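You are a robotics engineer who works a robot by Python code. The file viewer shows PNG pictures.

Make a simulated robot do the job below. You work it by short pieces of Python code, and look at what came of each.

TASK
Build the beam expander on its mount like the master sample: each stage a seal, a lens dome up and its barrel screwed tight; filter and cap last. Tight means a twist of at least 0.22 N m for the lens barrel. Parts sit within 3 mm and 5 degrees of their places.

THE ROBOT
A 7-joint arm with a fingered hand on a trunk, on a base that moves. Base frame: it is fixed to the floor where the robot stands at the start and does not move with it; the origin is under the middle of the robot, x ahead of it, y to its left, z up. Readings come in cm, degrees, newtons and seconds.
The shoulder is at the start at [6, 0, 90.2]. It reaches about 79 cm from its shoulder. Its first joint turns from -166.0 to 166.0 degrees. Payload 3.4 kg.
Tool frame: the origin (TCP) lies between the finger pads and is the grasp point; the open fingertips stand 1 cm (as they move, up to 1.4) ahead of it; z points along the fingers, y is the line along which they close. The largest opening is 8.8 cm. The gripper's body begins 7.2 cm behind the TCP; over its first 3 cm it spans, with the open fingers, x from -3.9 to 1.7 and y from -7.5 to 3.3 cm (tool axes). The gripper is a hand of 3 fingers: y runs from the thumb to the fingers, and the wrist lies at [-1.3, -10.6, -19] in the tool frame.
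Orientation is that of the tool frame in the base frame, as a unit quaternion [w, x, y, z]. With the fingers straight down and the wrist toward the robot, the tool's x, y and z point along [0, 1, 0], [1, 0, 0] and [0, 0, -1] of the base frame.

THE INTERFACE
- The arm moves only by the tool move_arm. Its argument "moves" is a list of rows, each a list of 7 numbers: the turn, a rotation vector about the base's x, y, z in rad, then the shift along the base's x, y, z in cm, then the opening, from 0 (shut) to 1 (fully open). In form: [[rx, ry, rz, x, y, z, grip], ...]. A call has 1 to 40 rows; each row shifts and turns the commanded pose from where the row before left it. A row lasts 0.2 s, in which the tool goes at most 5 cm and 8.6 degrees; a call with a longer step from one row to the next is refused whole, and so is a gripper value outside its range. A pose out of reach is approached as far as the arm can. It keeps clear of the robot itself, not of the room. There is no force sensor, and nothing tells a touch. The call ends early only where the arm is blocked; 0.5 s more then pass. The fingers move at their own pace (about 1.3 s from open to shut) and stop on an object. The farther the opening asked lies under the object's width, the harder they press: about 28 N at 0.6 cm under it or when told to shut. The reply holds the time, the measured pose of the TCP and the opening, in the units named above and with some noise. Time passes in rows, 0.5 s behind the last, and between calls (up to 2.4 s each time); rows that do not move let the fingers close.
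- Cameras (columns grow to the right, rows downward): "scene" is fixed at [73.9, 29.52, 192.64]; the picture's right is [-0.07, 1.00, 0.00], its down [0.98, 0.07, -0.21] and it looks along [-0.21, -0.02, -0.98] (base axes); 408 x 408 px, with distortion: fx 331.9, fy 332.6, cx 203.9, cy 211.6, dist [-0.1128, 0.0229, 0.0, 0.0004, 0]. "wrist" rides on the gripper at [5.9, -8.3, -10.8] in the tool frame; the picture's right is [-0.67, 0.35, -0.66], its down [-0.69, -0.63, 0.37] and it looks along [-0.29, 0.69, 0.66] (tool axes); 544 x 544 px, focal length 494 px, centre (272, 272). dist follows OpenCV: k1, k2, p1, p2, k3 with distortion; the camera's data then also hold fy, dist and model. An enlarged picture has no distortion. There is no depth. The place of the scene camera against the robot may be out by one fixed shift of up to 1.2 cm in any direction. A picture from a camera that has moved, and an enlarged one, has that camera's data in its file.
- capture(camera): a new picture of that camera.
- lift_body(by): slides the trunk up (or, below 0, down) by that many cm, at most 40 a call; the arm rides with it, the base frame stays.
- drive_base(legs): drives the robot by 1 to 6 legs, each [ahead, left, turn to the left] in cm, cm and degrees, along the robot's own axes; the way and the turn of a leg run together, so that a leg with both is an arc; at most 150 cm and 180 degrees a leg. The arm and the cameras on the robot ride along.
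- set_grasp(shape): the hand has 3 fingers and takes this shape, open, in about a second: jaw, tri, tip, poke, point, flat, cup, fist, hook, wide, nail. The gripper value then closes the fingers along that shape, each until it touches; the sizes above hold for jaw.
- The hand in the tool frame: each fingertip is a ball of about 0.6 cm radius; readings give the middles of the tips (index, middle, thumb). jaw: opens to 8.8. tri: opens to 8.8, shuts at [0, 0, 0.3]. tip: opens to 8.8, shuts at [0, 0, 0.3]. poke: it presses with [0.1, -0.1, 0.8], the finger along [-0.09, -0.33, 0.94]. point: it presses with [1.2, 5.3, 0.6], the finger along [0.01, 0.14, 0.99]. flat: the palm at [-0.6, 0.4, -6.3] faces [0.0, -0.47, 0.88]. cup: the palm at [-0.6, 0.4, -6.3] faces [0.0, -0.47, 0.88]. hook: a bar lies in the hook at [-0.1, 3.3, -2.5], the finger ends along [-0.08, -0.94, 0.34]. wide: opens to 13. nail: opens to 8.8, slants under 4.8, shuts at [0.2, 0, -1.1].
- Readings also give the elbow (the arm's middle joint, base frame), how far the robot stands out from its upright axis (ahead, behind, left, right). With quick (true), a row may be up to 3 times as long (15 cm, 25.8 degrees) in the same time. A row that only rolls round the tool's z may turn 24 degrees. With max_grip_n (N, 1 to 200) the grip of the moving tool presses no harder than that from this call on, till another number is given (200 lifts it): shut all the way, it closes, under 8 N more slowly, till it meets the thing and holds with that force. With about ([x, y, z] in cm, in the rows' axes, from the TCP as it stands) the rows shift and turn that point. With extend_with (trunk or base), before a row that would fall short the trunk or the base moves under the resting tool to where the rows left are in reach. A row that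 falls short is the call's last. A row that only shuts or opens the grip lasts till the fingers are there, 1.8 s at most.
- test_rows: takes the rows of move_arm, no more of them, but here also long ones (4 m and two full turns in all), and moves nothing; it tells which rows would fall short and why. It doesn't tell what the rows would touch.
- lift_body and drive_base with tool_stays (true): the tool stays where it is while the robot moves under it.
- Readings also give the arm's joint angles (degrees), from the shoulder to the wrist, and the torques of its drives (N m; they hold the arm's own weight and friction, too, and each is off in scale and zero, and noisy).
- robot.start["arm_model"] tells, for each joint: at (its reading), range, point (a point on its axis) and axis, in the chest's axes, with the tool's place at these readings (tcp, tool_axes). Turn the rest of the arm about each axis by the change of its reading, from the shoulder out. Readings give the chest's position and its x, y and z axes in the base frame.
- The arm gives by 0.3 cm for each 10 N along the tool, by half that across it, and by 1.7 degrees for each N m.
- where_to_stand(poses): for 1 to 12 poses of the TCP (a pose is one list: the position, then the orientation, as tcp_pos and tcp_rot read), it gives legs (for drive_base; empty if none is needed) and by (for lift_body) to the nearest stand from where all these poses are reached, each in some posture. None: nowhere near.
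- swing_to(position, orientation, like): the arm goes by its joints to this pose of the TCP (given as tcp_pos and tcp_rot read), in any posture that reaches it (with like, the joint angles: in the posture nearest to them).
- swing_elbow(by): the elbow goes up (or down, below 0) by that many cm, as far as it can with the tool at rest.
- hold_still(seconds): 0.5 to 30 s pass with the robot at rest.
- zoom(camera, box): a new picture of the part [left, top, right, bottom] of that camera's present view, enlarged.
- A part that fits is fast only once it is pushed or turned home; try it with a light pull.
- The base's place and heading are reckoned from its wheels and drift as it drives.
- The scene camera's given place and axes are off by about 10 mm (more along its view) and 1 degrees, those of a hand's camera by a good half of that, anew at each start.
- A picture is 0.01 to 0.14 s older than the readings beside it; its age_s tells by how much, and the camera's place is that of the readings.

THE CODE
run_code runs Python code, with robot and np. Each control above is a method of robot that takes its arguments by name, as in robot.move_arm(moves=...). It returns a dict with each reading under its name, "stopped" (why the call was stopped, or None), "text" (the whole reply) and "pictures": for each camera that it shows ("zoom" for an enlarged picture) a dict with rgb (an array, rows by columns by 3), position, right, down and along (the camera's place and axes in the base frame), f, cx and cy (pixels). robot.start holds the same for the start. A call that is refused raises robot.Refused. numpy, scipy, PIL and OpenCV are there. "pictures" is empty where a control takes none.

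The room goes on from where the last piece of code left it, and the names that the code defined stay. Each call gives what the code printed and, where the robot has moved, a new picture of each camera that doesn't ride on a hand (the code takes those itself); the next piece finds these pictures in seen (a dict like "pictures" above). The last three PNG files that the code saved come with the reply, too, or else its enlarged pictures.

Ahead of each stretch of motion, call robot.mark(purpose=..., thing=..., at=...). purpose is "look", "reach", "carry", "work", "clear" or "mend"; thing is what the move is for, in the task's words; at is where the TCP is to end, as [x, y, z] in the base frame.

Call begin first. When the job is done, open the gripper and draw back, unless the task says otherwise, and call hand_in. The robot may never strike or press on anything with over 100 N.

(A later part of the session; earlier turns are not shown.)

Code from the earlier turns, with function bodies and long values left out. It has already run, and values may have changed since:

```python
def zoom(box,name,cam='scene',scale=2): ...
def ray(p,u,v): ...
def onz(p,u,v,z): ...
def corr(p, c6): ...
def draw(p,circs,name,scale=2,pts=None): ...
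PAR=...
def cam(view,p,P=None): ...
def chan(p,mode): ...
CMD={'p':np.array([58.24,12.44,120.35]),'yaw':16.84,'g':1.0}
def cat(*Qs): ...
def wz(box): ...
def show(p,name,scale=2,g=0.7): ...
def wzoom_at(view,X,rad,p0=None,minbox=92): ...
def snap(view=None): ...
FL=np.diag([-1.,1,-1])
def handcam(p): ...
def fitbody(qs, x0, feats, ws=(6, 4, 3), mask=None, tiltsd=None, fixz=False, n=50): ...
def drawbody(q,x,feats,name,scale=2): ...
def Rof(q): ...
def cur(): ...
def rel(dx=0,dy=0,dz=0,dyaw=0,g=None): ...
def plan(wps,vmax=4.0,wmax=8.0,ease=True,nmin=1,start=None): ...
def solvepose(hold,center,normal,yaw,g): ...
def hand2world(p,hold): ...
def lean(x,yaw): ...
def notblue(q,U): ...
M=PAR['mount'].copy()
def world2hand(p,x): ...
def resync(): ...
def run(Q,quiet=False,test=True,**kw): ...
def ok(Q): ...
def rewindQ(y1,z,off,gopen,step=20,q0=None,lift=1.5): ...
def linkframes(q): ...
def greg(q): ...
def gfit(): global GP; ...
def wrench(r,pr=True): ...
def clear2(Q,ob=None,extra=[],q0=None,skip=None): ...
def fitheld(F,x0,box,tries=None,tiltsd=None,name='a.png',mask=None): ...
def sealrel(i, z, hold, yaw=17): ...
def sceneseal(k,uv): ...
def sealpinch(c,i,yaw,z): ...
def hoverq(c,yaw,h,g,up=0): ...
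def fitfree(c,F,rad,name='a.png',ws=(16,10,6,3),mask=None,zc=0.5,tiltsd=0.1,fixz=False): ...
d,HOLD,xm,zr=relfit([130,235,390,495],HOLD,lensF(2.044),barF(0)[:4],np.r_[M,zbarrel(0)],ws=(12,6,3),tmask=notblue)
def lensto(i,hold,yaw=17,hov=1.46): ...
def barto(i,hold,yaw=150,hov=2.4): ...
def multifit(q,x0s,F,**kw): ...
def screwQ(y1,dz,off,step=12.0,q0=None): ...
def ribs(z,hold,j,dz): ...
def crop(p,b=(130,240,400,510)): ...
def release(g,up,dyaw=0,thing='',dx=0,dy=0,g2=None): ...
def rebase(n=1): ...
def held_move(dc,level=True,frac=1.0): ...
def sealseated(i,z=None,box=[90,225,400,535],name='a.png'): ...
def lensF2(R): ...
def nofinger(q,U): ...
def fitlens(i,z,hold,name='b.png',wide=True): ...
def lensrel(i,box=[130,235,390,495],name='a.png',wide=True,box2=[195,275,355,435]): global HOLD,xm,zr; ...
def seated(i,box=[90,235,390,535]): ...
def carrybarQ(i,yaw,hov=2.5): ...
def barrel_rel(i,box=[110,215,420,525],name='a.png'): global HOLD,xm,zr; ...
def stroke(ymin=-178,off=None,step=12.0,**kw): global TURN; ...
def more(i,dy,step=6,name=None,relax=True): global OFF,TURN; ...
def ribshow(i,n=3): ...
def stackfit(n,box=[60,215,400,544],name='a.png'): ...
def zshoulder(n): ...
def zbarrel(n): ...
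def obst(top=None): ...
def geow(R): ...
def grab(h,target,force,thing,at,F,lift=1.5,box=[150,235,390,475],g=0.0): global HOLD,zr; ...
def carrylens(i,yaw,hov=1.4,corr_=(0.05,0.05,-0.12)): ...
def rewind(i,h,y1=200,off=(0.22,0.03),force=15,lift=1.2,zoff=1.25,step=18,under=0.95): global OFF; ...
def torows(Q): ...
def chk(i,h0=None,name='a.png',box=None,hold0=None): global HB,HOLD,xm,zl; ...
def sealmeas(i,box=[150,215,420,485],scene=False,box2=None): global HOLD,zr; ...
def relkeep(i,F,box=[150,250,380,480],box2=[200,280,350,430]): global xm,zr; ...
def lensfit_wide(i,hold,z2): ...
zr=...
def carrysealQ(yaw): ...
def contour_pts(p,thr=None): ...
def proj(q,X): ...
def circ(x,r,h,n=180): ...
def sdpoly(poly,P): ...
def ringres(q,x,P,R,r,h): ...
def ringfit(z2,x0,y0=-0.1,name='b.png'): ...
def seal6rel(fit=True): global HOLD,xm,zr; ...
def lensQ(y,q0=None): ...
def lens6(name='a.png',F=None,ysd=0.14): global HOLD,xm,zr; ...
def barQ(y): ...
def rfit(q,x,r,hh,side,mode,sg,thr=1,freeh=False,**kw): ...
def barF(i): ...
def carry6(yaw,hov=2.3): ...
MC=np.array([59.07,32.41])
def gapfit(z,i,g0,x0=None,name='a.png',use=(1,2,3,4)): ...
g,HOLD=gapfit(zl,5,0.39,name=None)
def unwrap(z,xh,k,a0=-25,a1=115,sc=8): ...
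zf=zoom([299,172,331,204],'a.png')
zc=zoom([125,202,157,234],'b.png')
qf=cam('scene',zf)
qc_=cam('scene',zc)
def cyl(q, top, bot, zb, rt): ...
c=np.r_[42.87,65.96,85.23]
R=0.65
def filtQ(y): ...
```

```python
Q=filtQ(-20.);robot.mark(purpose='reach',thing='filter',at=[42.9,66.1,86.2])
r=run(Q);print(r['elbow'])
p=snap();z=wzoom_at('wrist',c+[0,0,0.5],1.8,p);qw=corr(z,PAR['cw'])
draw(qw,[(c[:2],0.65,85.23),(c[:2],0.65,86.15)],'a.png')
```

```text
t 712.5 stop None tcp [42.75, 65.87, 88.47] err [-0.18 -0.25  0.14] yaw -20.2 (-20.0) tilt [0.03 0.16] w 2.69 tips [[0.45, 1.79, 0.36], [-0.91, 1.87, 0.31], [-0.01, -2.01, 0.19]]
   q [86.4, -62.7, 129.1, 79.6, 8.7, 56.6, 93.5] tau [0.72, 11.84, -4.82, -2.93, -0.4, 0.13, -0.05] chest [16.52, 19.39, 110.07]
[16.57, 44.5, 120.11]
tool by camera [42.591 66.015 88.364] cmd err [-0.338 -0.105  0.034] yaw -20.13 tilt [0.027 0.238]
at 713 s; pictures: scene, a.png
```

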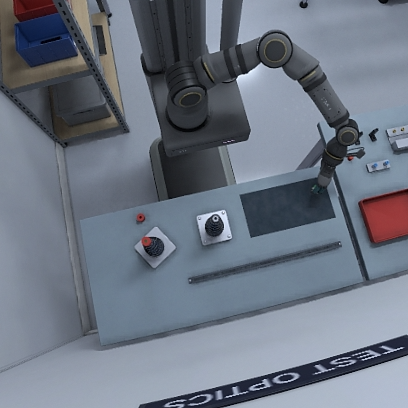

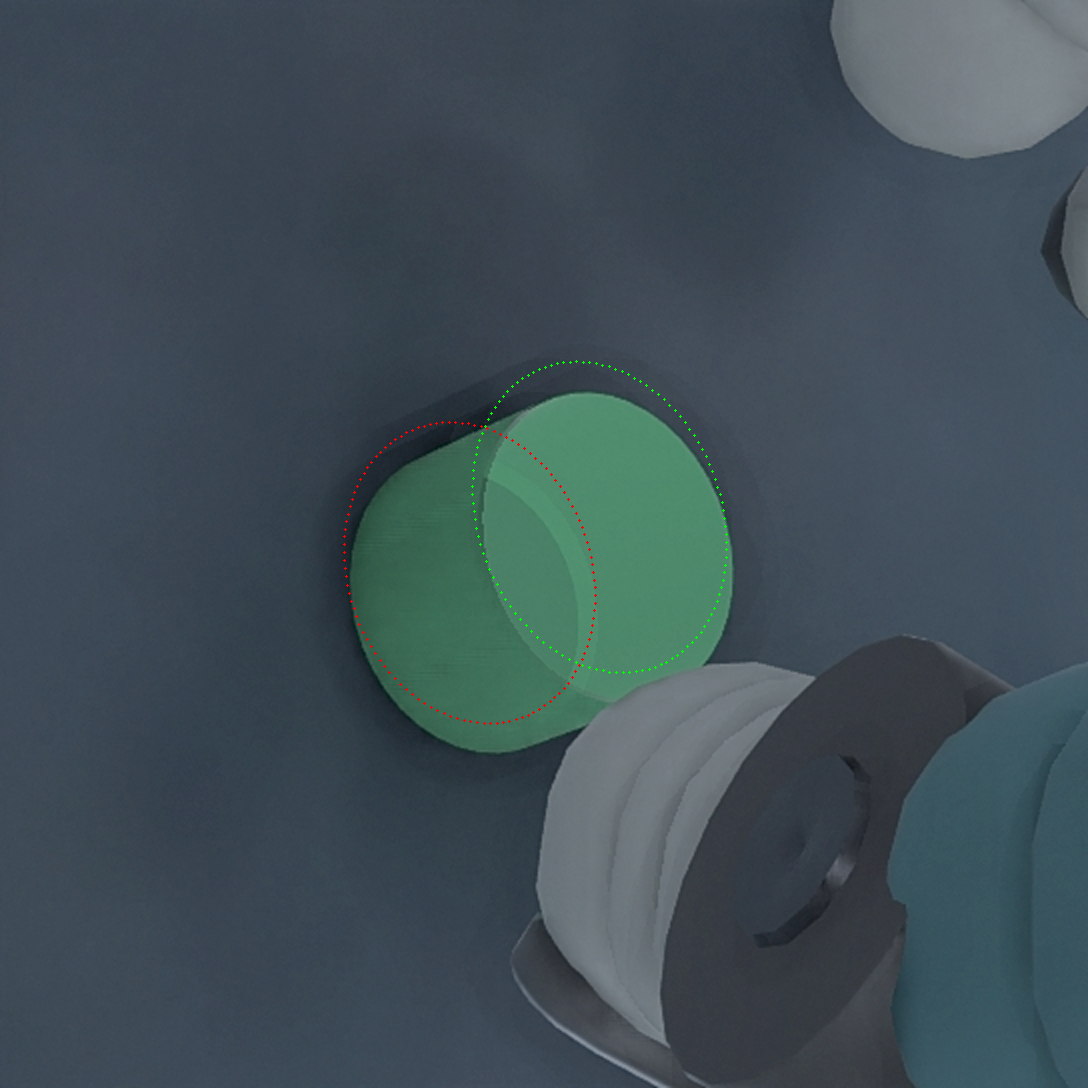

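```python
_chan2=chan
def chan(p,mode):
    a=np.asarray(p['rgb']).astype(float)
    if mode=='green': return 300*(a[...,1]-(a[...,0]+a[...,2])/2)/(a.sum(2)/1.5+10)
    if mode=='red': return 200*(a[...,0]-(a[...,1]+a[...,2])/2)/(a.sum(2)/1.5+10)
    return _chan2(p,mode)
def filtF(R=0.644,h=0.98): return [(R,h,'far','green',-1,1.5,dict(span=85)),(R,0.06,'near','green',-1,1.5,dict(span=85)),(R,h,'near','gray',0,0.8,dict(span=70))]
for R_,h_ in ((0.644,0.98),(0.644,0.92),(0.63,0.92),(0.655,0.95)):
    x,info=fitbody(qw,np.r_[c[:2]+[-0.1,-0.07],85.23,0,0],filtF(R_,h_),ws=(16,10,6,3),tiltsd=0.1);print(R_,h_,x[:3],info,world2hand(z,x)[:3])
x,info=fitbody(qw,np.r_[c[:2]+[-0.1,-0.07],85.23,0,0],filtF(0.644,0.98),ws=(16,10,6,3),tiltsd=0.1)
draw(qw,[(x[:2],f[0],x[2]+f[1]) for f in filtF()],'a.png')
```

```text
0.644 0.98 [42.654 66.043 85.373] {'n': 143, 'inl': 103, 'med': 0.25} [-0.082 -0.038 -2.987]
0.644 0.92 [42.733 65.939 85.291] {'n': 102, 'inl': 85, 'med': 0.22} [-0.01   0.072 -3.069]
0.63 0.92 [42.442 66.329 85.838] {'n': 104, 'inl': 97, 'med': 0.3} [-0.279 -0.336 -2.523]
0.655 0.95 [42.666 66.026 85.364] {'n': 104, 'inl': 95, 'med': 0.31} [-0.07  -0.021 -2.996]
at 713 s; pictures: a.png
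```

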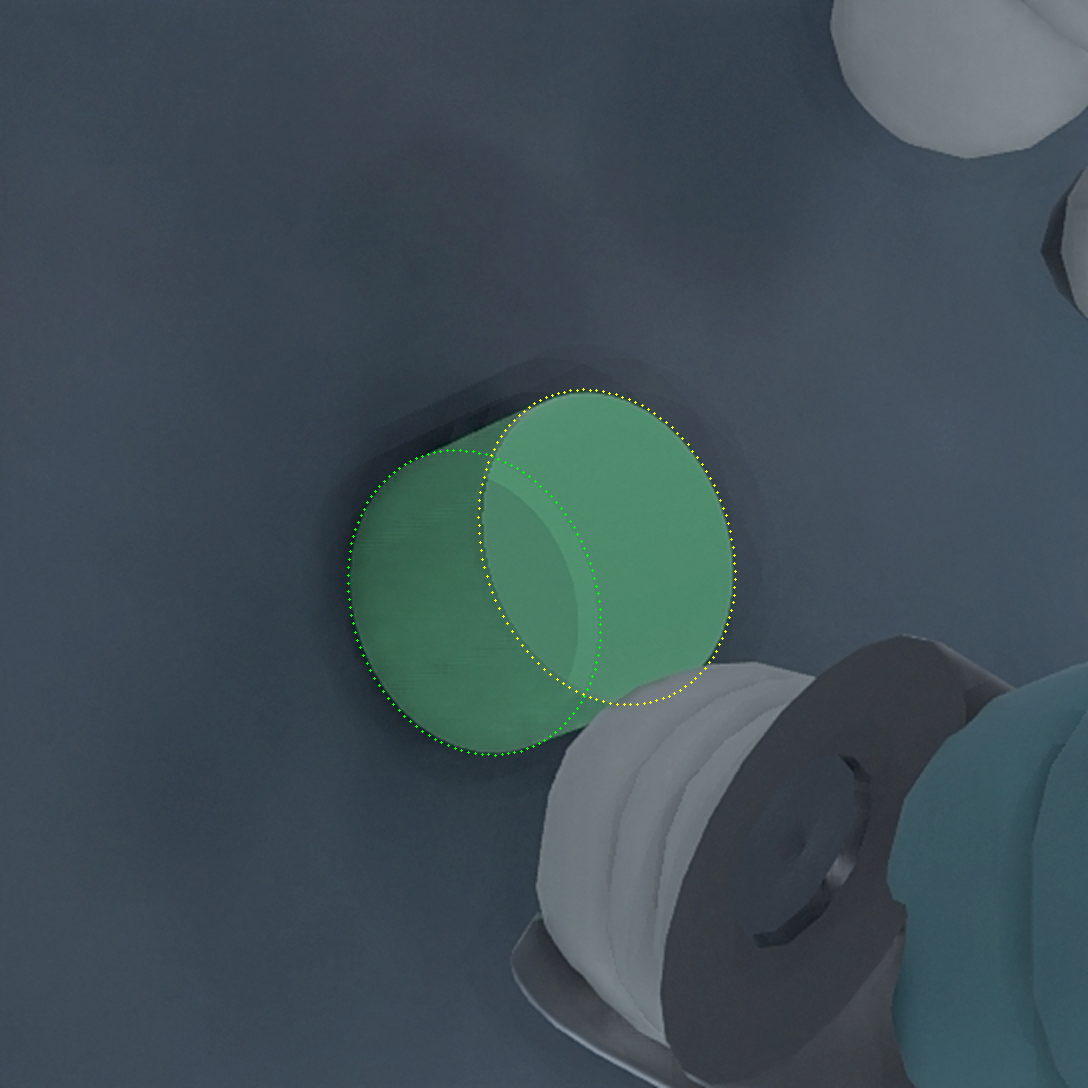

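```python
_chan3=chan
def chan(p,mode):
    if mode=='g': return np.asarray(p['rgb']).astype(float)[...,1]
    return _chan3(p,mode)
def filtF(R=0.644,h=0.98): return [(R,h,'far','gray',-1,1.2,dict(span=85)),(R,0.06,'near','g',-1,1.0,dict(span=85)),(R,h,'near','gray',-1,0.8,dict(span=70))]
x,info=fitbody(qw,np.r_[42.73,65.94,85.27,0,0],filtF(),ws=(6,4,3),tiltsd=0.1);h=world2hand(z,x);print(x[:3],info,h[:3],geow(0.644))
x2,info=fitbody(qw,np.r_[42.76,65.9,85.23,0,0],filtF(),ws=(6,4,3),tiltsd=0.1,fixz=True);print(x2[:3],info,world2hand(z,x2)[:3])
draw(qw,[(x[:2],f[0],x[2]+f[1]) for f in filtF()],'a.png')
```

```text
[42.733 65.938 85.213] {'n': 144, 'inl': 120, 'med': 0.25} [-0.009  0.073 -3.146] 1.058463404958503
[42.725 65.948 85.23 ] {'n': 144, 'inl': 123, 'med': 0.25} [-0.016  0.061 -3.13 ]
at 713 s; pictures: a.png
```

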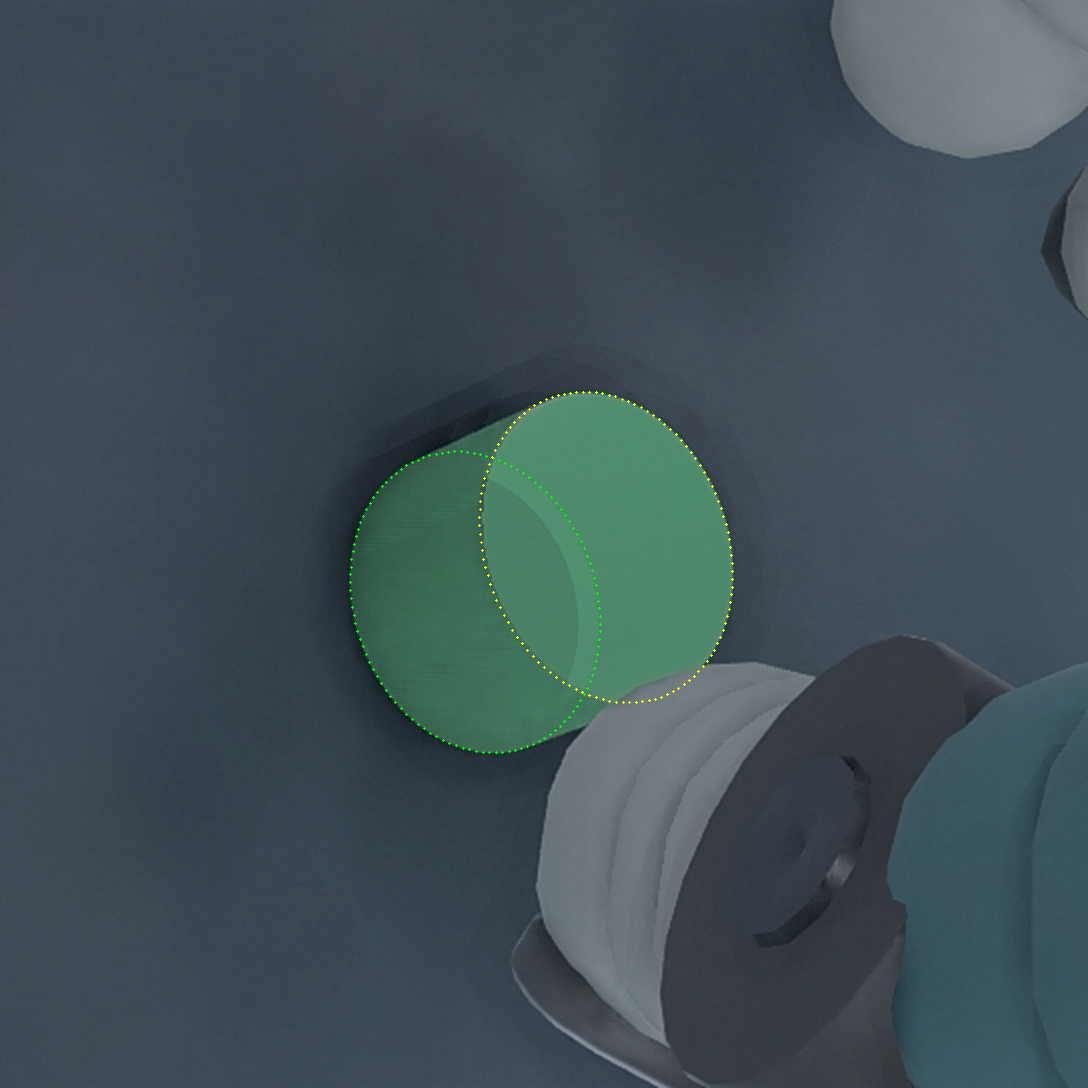

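```python
def filtF2(R=0.644,h=0.98): return [(R,h,'far','gray',0,1.2,dict(span=80)),(R,0.06,'near','gray',0,1.0,dict(span=80)),(R,h,'near','gray',0,0.8,dict(span=80))]
grab(h,(0.17,0.08,-1.04),5,'filter',[M[0],M[1],zshoulder(6)+1.7],filtF2(),box=[215,295,335,415],g=(geow(0.644)-0.55)/8.8)
show(zr,'b.png',2,0.6)
```

```text
[ 42.982  66.29   86.224 -20.      0.295   0.      0.   ]
t 714.9 stop None tcp [42.76, 66.19, 86.25] err [-0.22 -0.1   0.03] yaw -20.2 (-20.0) tilt [0.03 0.16] w 0.92 tips [[0.53, 0.9, 0.29], [-0.9, 1.01, 0.37], [0.09, -1.11, 0.22]]
   q [87.5, -65.9, 130.0, 78.0, 9.9, 55.3, 94.3] tau [0.43, 11.65, -4.75, -2.61, -0.4, 0.11, -0.02] chest [16.52, 19.39, 110.07]
t 715.8 stop None tcp [42.76, 66.19, 87.61] err [-0.22 -0.1  -0.11] yaw -20.2 (-20.0) tilt [0.03 0.16] w 0.91 tips [[0.5, 0.73, 0.3], [-0.9, 1.01, 0.37], [0.09, -1.11, 0.22]]
   q [86.7, -64.1, 129.0, 78.8, 9.6, 56.3, 93.4] tau [0.58, 12.11, -4.94, -2.85, -0.45, 0.2, -0.04] chest [16.52, 19.39, 110.07]
tool by camera [42.674 66.055 87.719] cmd err [-0.308 -0.235 -0.005] yaw -20.28 tilt [-0.05   0.213]
held [ 0.217 -0.004 -0.902] [-4.432  2.624] {'n': 67, 'inl': 47, 'med': 0.23}
at 716 s; pictures: scene, a.png, b.png
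```

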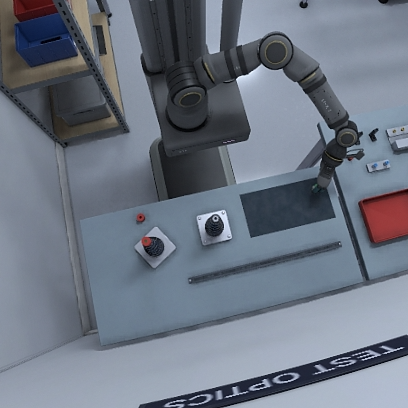

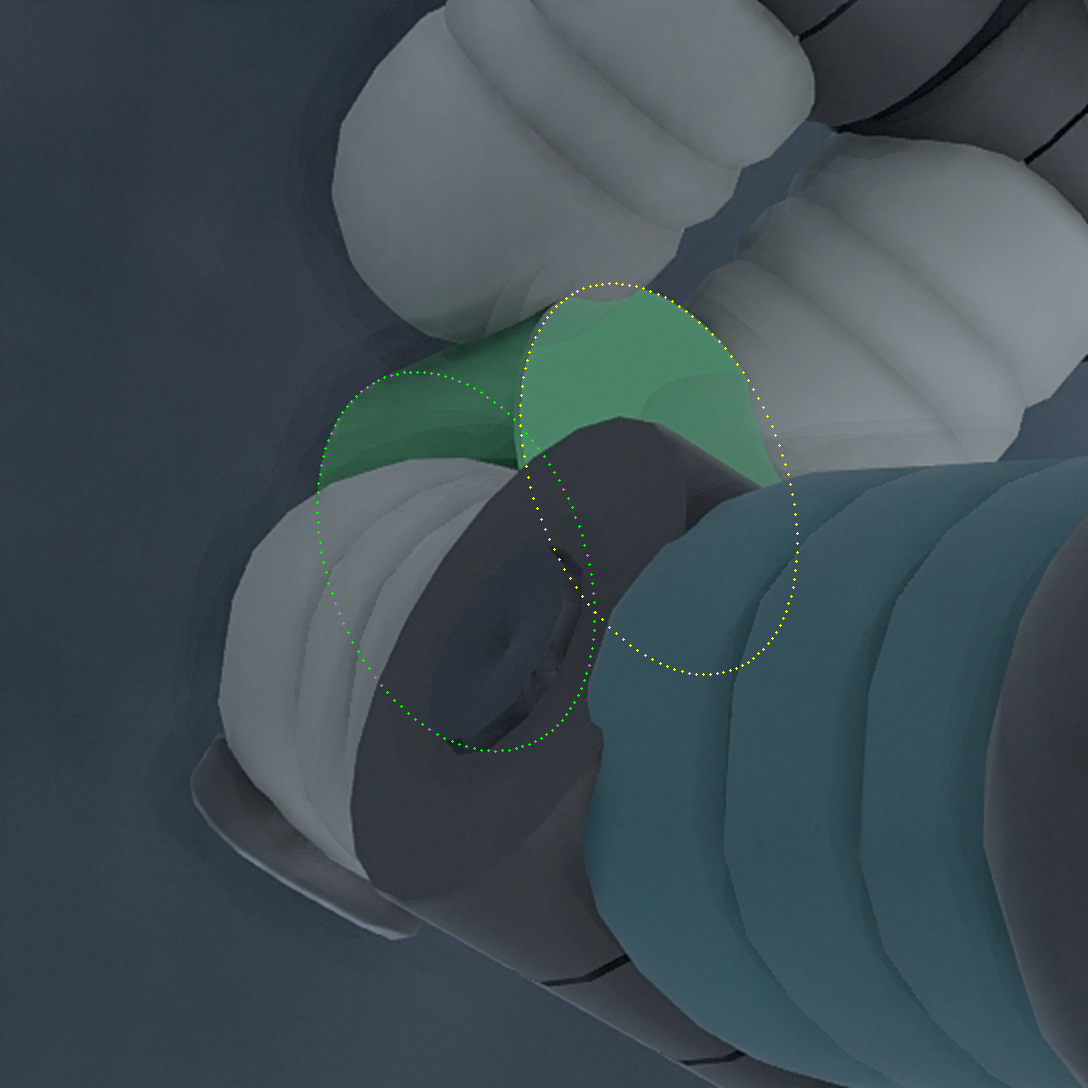

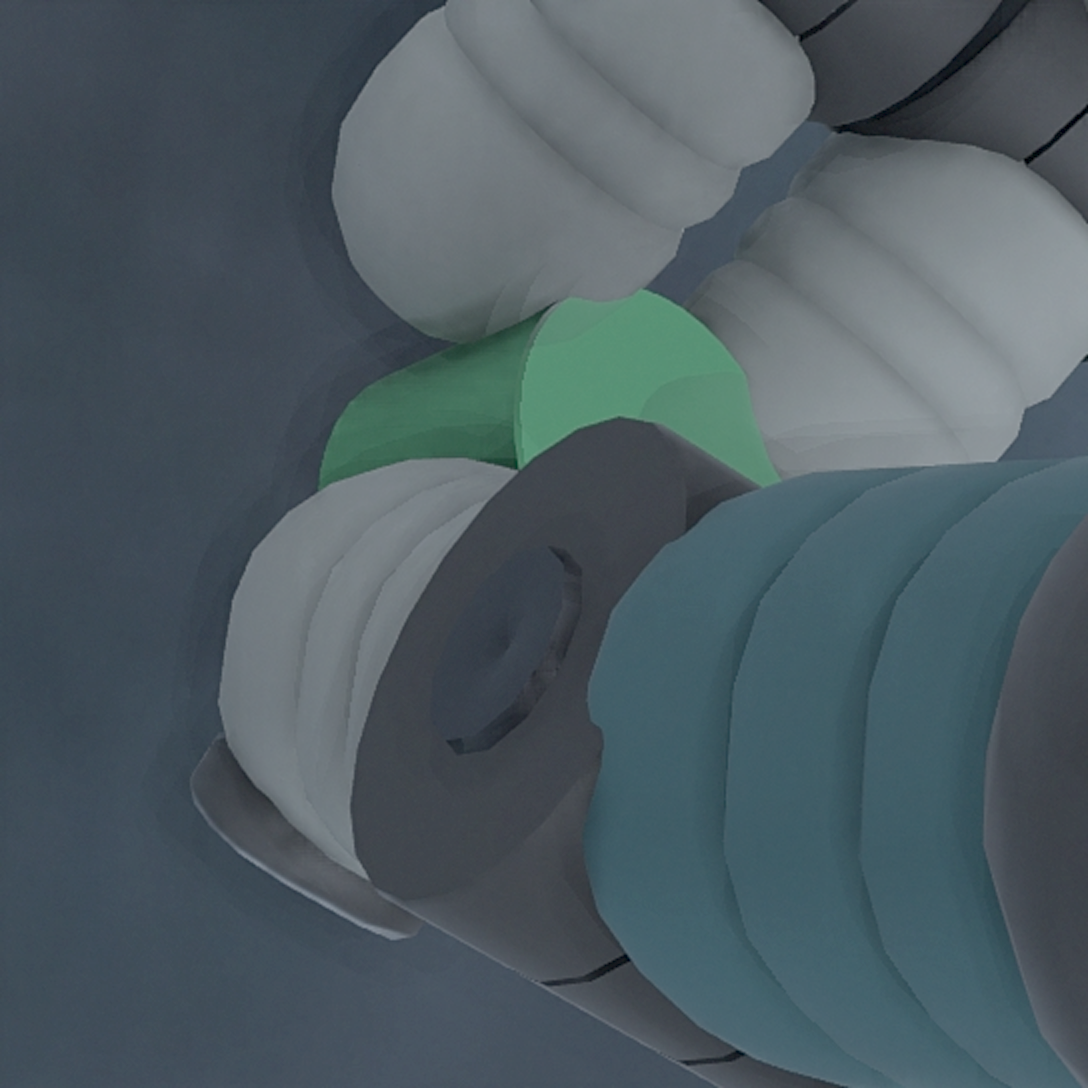

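```python
HOLD=np.r_[0.28,0.09,-1.01,HOLD[3:]]
q0=cur();g=q0[4];yaw=-15.
q=solvepose(HOLD,np.r_[MC+[0.05,0.05],zshoulder(6)+1.42],np.array([0,0,1.]),yaw,g);q[5:]*=0.7;q[:3]=np.r_[MC+[0.05,0.05],zshoulder(6)+1.42]-Rof(q)@FL@HOLD[:3]
u=q[:2]-q0[:2];L=np.linalg.norm(u)
W=[np.r_[q0[:2]+u*0.15,q0[2]+7.5,-19,g,0,0],np.r_[q[:2]-u/L*7,q[2]+1.5,yaw,g,q[5:]*0.6],np.r_[q[:2]-u/L*0.4,q[2]+0.7,q[3:]],q]
Q=plan(W,vmax=3.6);print(q,clear2(Q,skip=(0,len(Q)-3)));r=run(Q);print(r['elbow'])
def filt6(name='a.png',ysd=0.09):
    global HOLD,zr,xm
    F=filtF2();z2=wz([215,295,335,415]);hq=handcam(z2)
    x,info=multifit(hq,[HOLD+np.r_[o,np.radians(t)] for o in [(0,0,0),(0,0,-0.06),(0.05,0,0)] for t in [(0,0),(4,0),(-4,0)]],F,ws=(8,5,3),tiltsd=8)
    print('fit',x[:3],np.degrees(x[3:]),info)
    u=x[:3]+[0,0,0.5]-hq['position'];x[:3]+=u*(ysd-x[1])/u[1]*0.85;HOLD=x
    snap();zr=wz([160,260,370,470]);qw=corr(zr,PAR['cw'])
    xm,i1=multifit(qw,[np.r_[M+[dx,0],zbarrel(5)+dz,0,0] for dz in(0,-0.12,0.12,-0.24) for dx in (0,0.12)],barF(5)[:4]+[(0.89,1.773,'near','log',0,1,dict(span=70))],ws=(12,6,3),tiltsd=0.1,mask=notblue)
    xr=hand2world(zr,HOLD);d=xr[:3]-xm[:3]-[0,0,1.773];print('HOLD',HOLD[:3],'target',xm[:3],i1,'rel',d,'lean',lean(xr,CMD['yaw']))
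    drawbody(hq,x,F,name);show(zr,'b.png',2,0.7);return d
d=filt6()
```

```text
[ 59.061  32.799 103.433 -15.      0.058  -2.577  -2.521] ('n', 14, 'sample', (16.4, 14, [0, 3.5, -4]), 'stack', (5.9, 11, [0, np.float64(0.8542317024792515), 0.0]), 'forearm', (18.8, 14), 'ikerr', 0.0, array([ 72., -25.,  75., 129.,  -5.,  27.,  43.]))
t 719.1 stop None tcp [58.91, 32.61, 103.42] err [-0.15 -0.19 -0.01] yaw -14.9 (-15.0) tilt [ 2.25 -2.17] w 0.88 tips [[0.36, 0.87, 0.31], [-0.95, 0.92, 0.3], [0.05, -1.04, 0.25]]
   q [61.9, -15.9, 68.3, 128.9, -24.0, 28.9, 59.2] tau [0.49, -0.29, -1.7, -4.09, -0.3, -0.23, 0.0] chest [16.62, 19.49, 110.06]
[20.55, 27.38, 135.39]
fit [ 0.266 -0.044 -0.832] [-0.974  1.269] {'n': 60, 'inl': 44, 'med': 0.25}
tool by camera [ 58.834  32.59  103.412] cmd err [-0.227 -0.208 -0.021] yaw -15.01 tilt [ 2.32  -2.304]
HOLD [ 0.346  0.07  -0.97 ] target [59.007 32.177 99.123] {'n': 182, 'inl': 179, 'med': 0.23} rel [-0.08  -0.046  1.564] lean [-1.834  0.377]
at 719 s; pictures: scene, a.png, b.png
```

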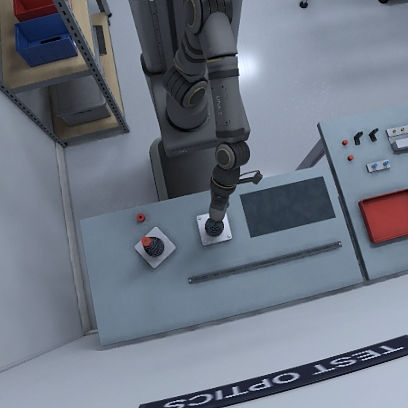

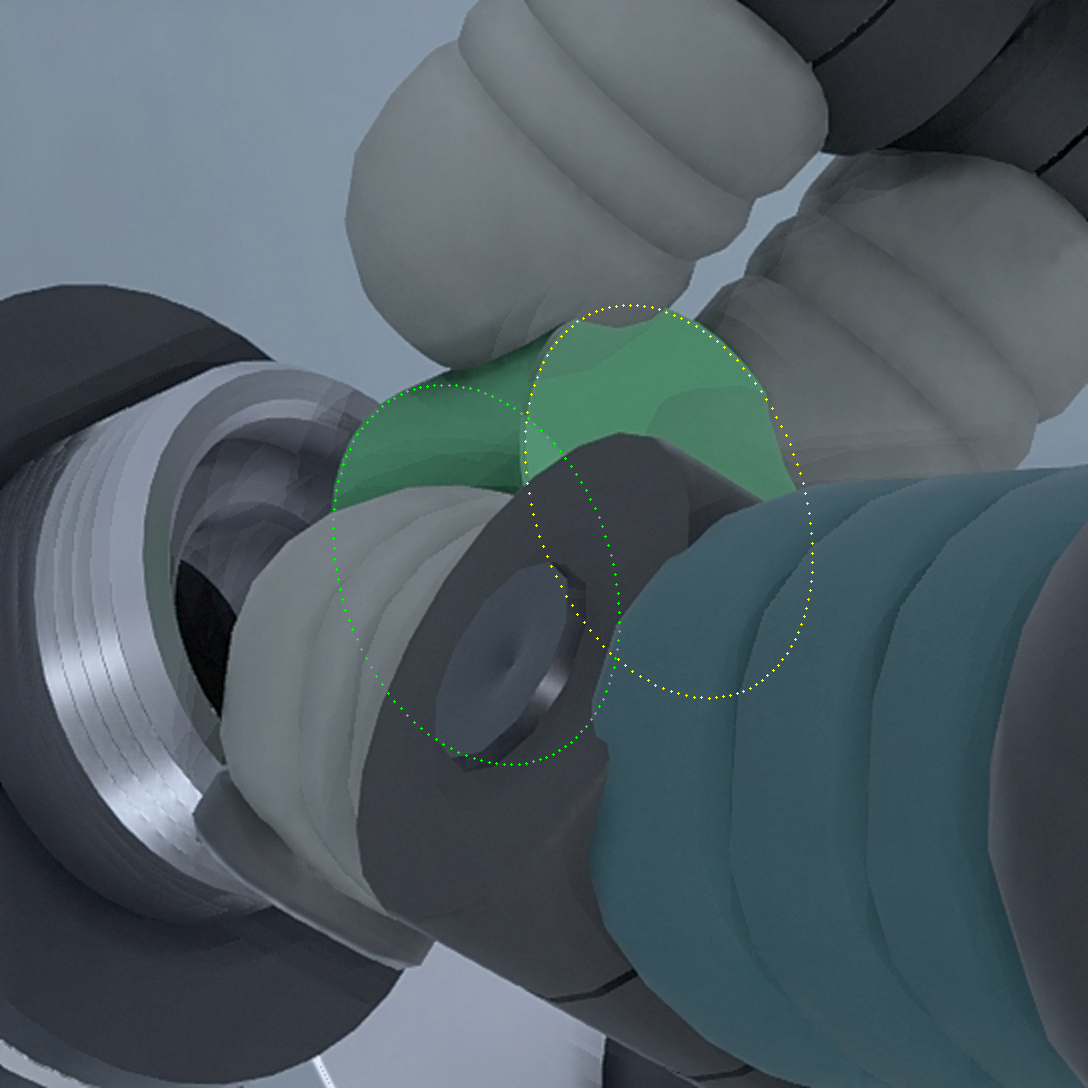

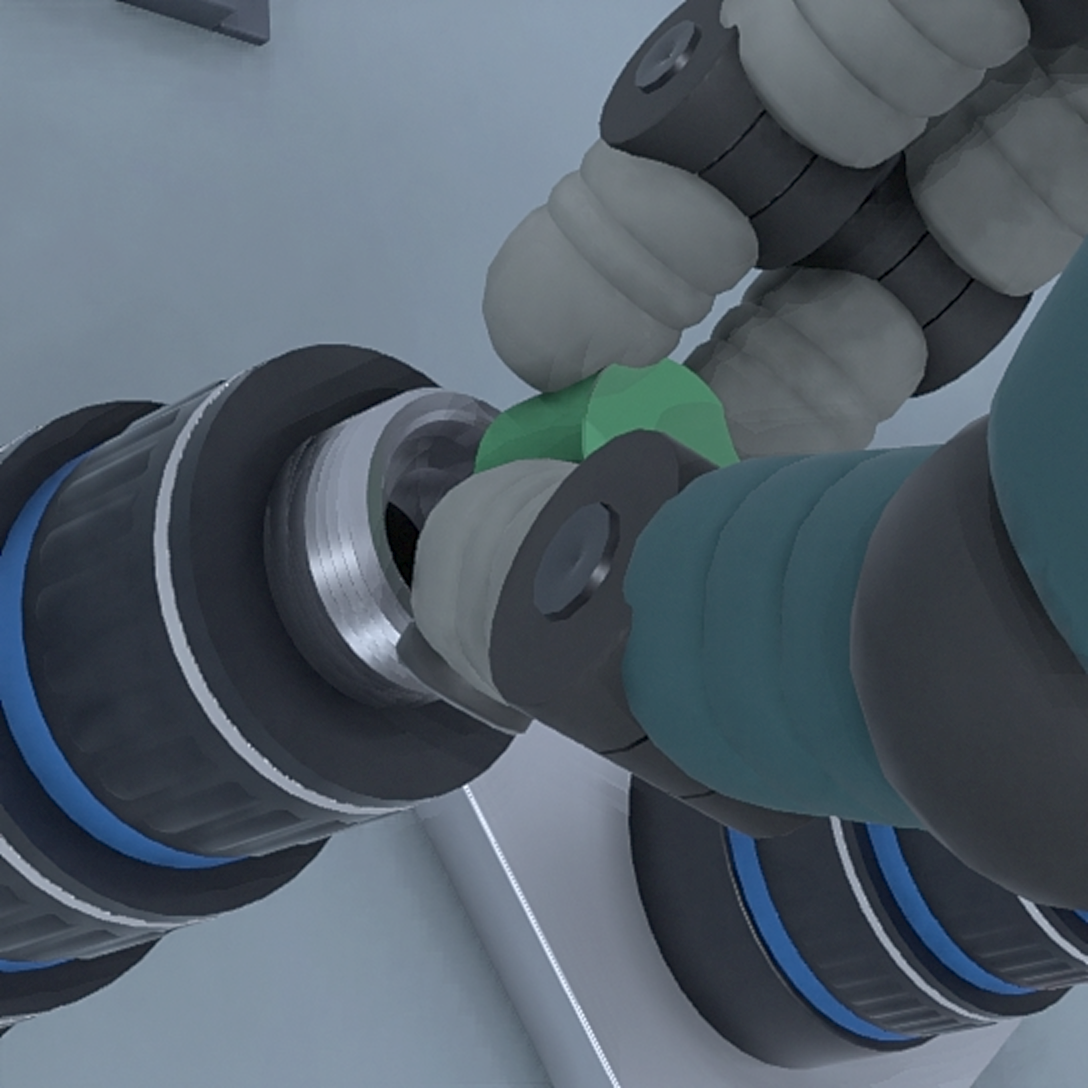

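```python
q=held_move(np.r_[-d[:2]*0.85,1.08-d[2]],frac=0.6);print(q-cur())
r=run(plan([q],vmax=0.3,ease=False))
d=filt6(ysd=0.07)
```

```text
[ 0.087  0.028 -0.48   0.     0.     0.659  1.145]
t 720.5 stop None tcp [58.98, 32.76, 102.96] err [-0.17 -0.07  0.01] yaw -14.9 (-15.0) tilt [ 1.3  -1.89] w 0.88 tips [[0.36, 0.87, 0.31], [-0.95, 0.92, 0.3], [0.05, -1.04, 0.25]]
   q [64.2, -14.1, 70.8, 128.4, -25.3, 29.3, 60.1] tau [-0.15, -0.28, -1.6, -3.82, -0.16, -0.21, 0.02] chest [16.63, 19.49, 110.06]
fit [ 0.265 -0.045 -0.833] [-1.116  1.344] {'n': 62, 'inl': 49, 'med': 0.25}
tool by camera [ 58.961  32.719 102.796] cmd err [-0.187 -0.108 -0.158] yaw -14.94 tilt [ 1.305 -1.918]
HOLD [ 0.334  0.053 -0.951] target [59.035 32.268 99.02 ] {'n': 177, 'inl': 174, 'med': 0.23} rel [-0.011  0.016  1.063] lean [-0.609  0.193]
at 720 s; pictures: scene, a.png, b.png
```

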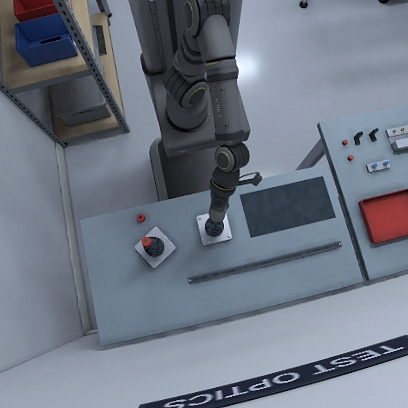

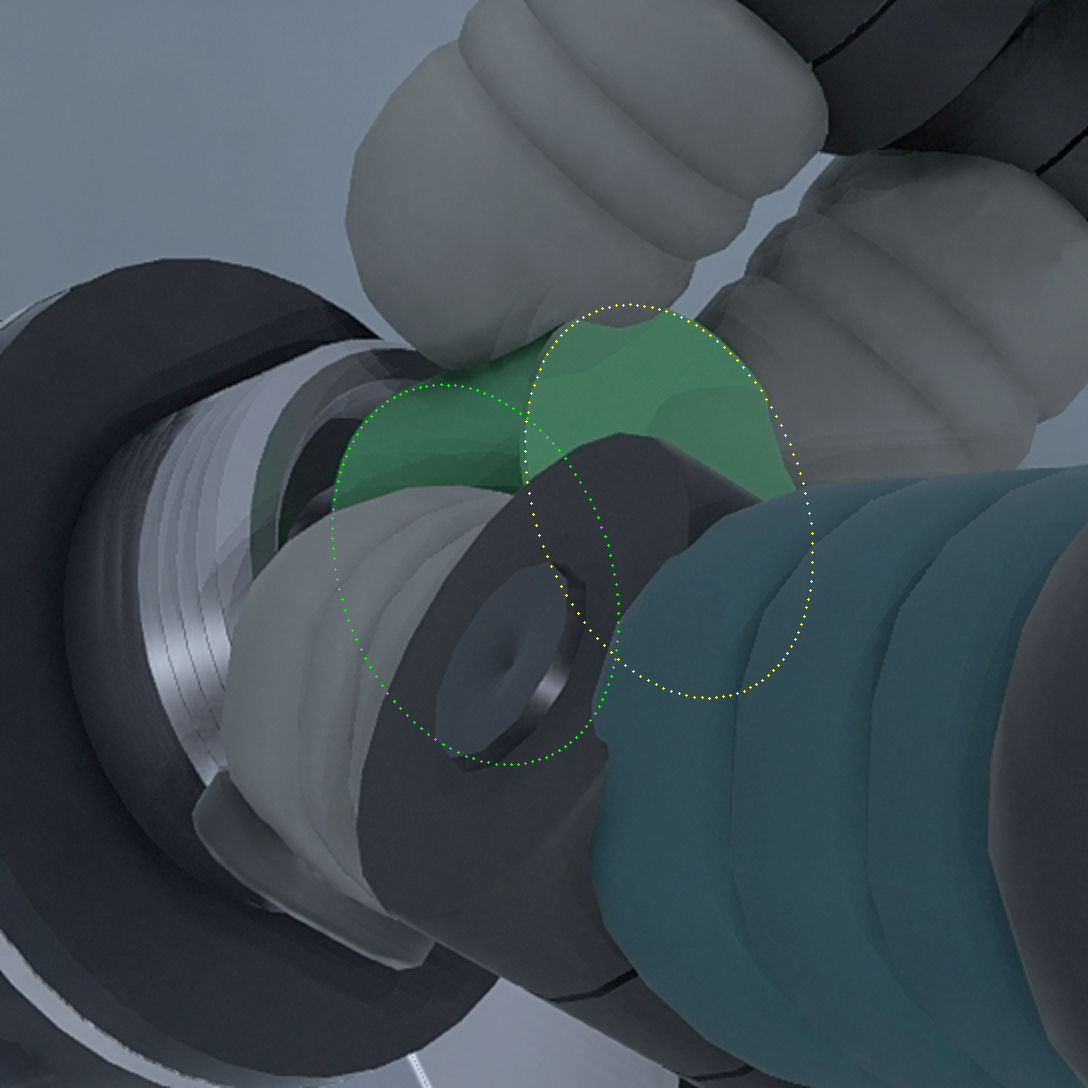

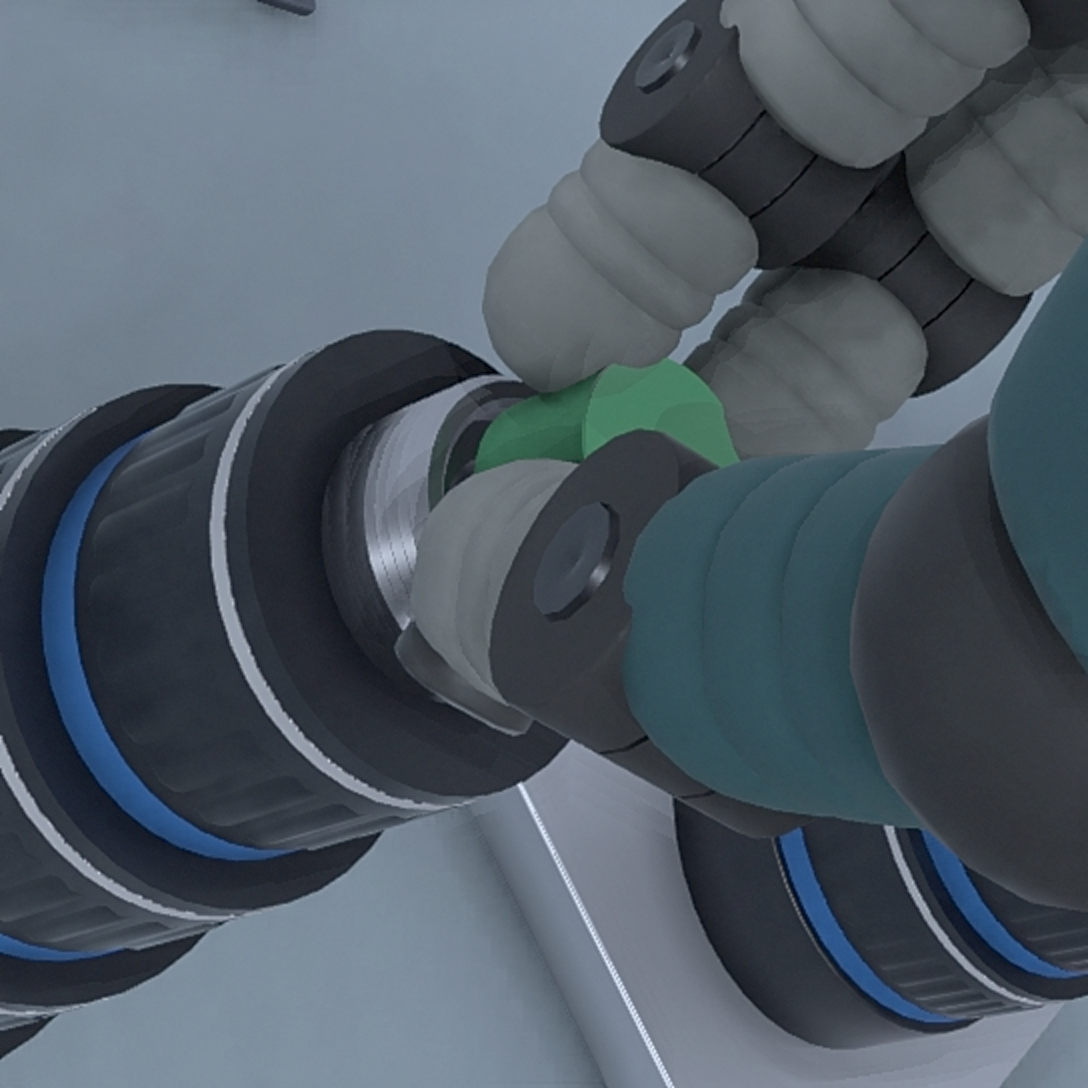

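```python
r=run(plan([rel(0,-0.01,-0.31)],vmax=0.2,ease=False));wrench(r)
d=filt6(ysd=0.07)
```

```text
t 721.4 stop None tcp [58.96, 32.7, 102.66] err [-0.19 -0.12  0.02] yaw -15.0 (-15.0) tilt [ 1.39 -1.82] w 0.79 tips [[0.39, 0.72, 0.24], [-0.85, 0.87, 0.35], [-0.18, -1.1, 0.18]]
   q [65.5, -13.9, 72.1, 128.6, -26.1, 28.8, 60.9] tau [-0.45, 0.47, -1.03, -3.32, 0.11, -0.1, -0.01] chest [16.6, 19.46, 110.07]
t 721.4 hand pushes (tool x,y,z) N [ 0.8 -2.3  1.8] clockwise twist -0.04 +- 0.10
fit [ 0.313 -0.001 -0.895] [1.263 0.754] {'n': 62, 'inl': 46, 'med': 0.29}
tool by camera [ 58.899  32.596 102.625] cmd err [-0.249 -0.221 -0.019] yaw -15.08 tilt [ 1.396 -1.905]
HOLD [ 0.356  0.059 -0.968] target [58.938 32.212 99.093] {'n': 169, 'inl': 165, 'med': 0.24} rel [ 0.025 -0.075  0.803] lean [-3.073  0.746]
at 721 s; pictures: scene, a.png, b.png
```

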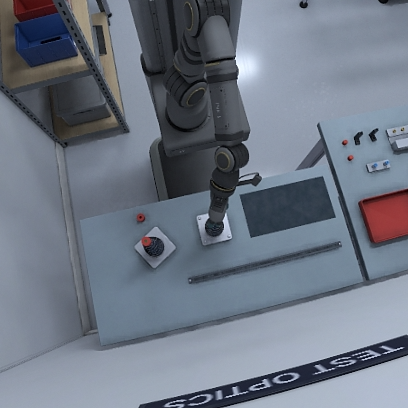

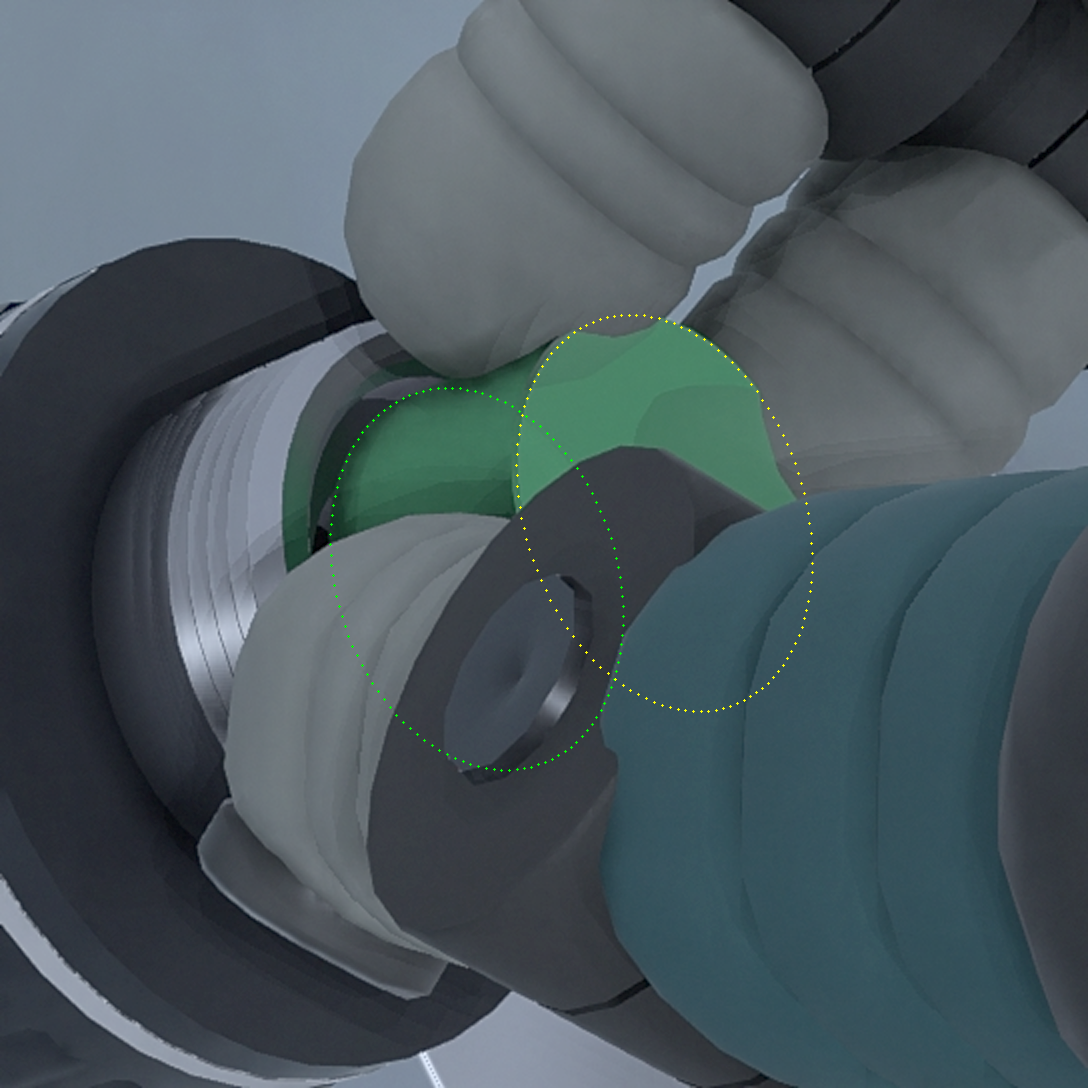

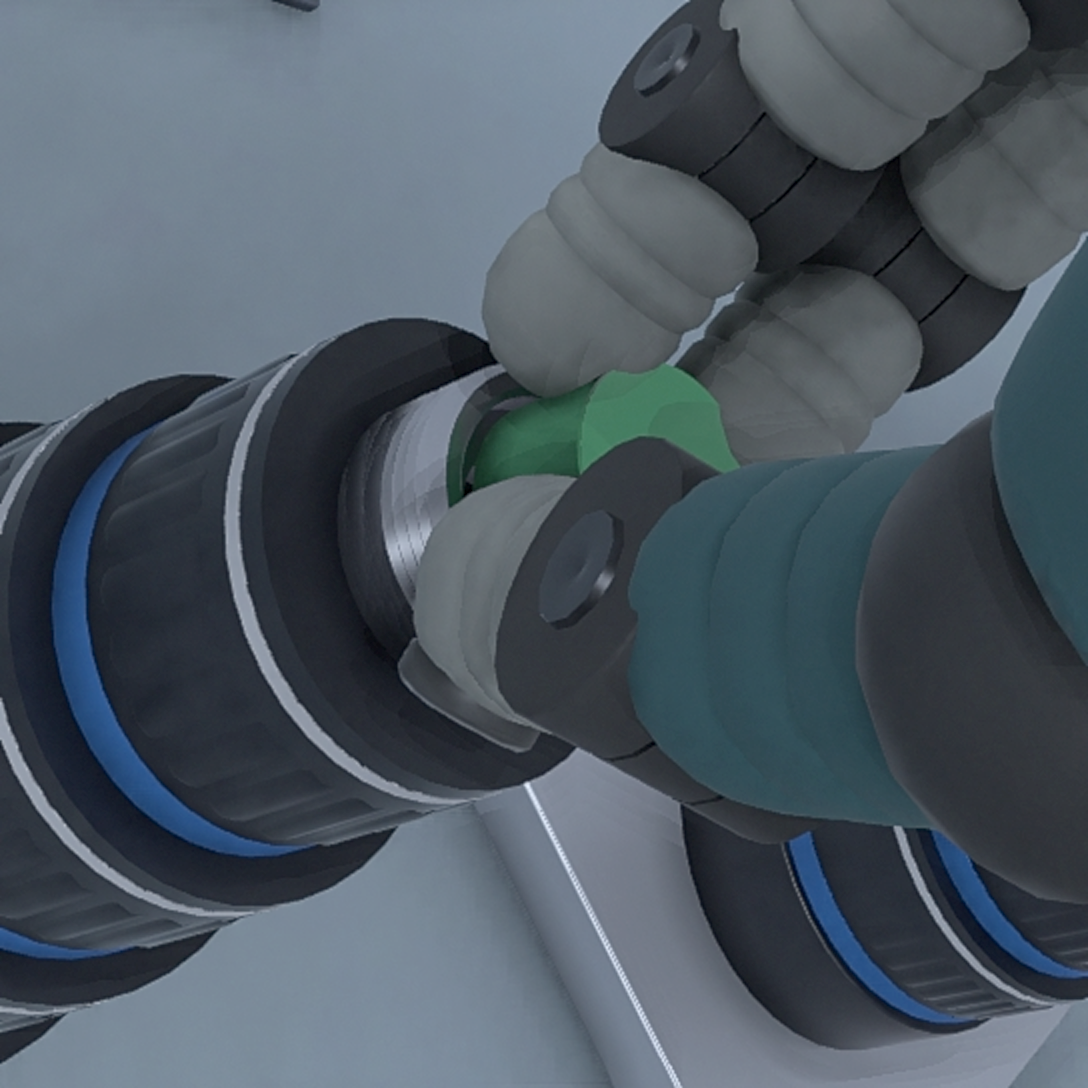

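```python
r=run(plan([rel(-0.04,0.08,-0.05)],vmax=0.2,ease=False));wrench(r)
d=filt6(ysd=0.07)
```

```text
t 722.1 stop None tcp [58.98, 32.73, 102.65] err [-0.13 -0.17  0.06] yaw -15.3 (-15.0) tilt [ 1.21 -1.96] w 0.75 tips [[0.39, 0.72, 0.24], [-0.85, 0.87, 0.35], [-0.18, -1.1, 0.18]]
   q [66.0, -13.8, 72.8, 128.4, -26.4, 29.0, 61.3] tau [-0.55, 1.15, 0.28, -3.19, 0.26, -0.43, 0.1] chest [16.45, 19.32, 110.03]
t 722.1 hand pushes (tool x,y,z) N [ 3.8 -0.5  5.8] clockwise twist 0.06 +- 0.10
fit [ 0.136 -0.173 -0.743] [1.045 4.939] {'n': 69, 'inl': 43, 'med': 0.42}
tool by camera [ 58.934  32.55  102.746] cmd err [-0.174 -0.347  0.153] yaw -15.10 tilt [ 1.329 -2.04 ]
HOLD [ 0.28   0.034 -0.993] target [58.964 32.149 99.217] {'n': 174, 'inl': 167, 'med': 0.23} rel [0.029 0.017 0.773] lean [-2.827 -3.288]
at 722 s; pictures: scene, a.png, b.png
```

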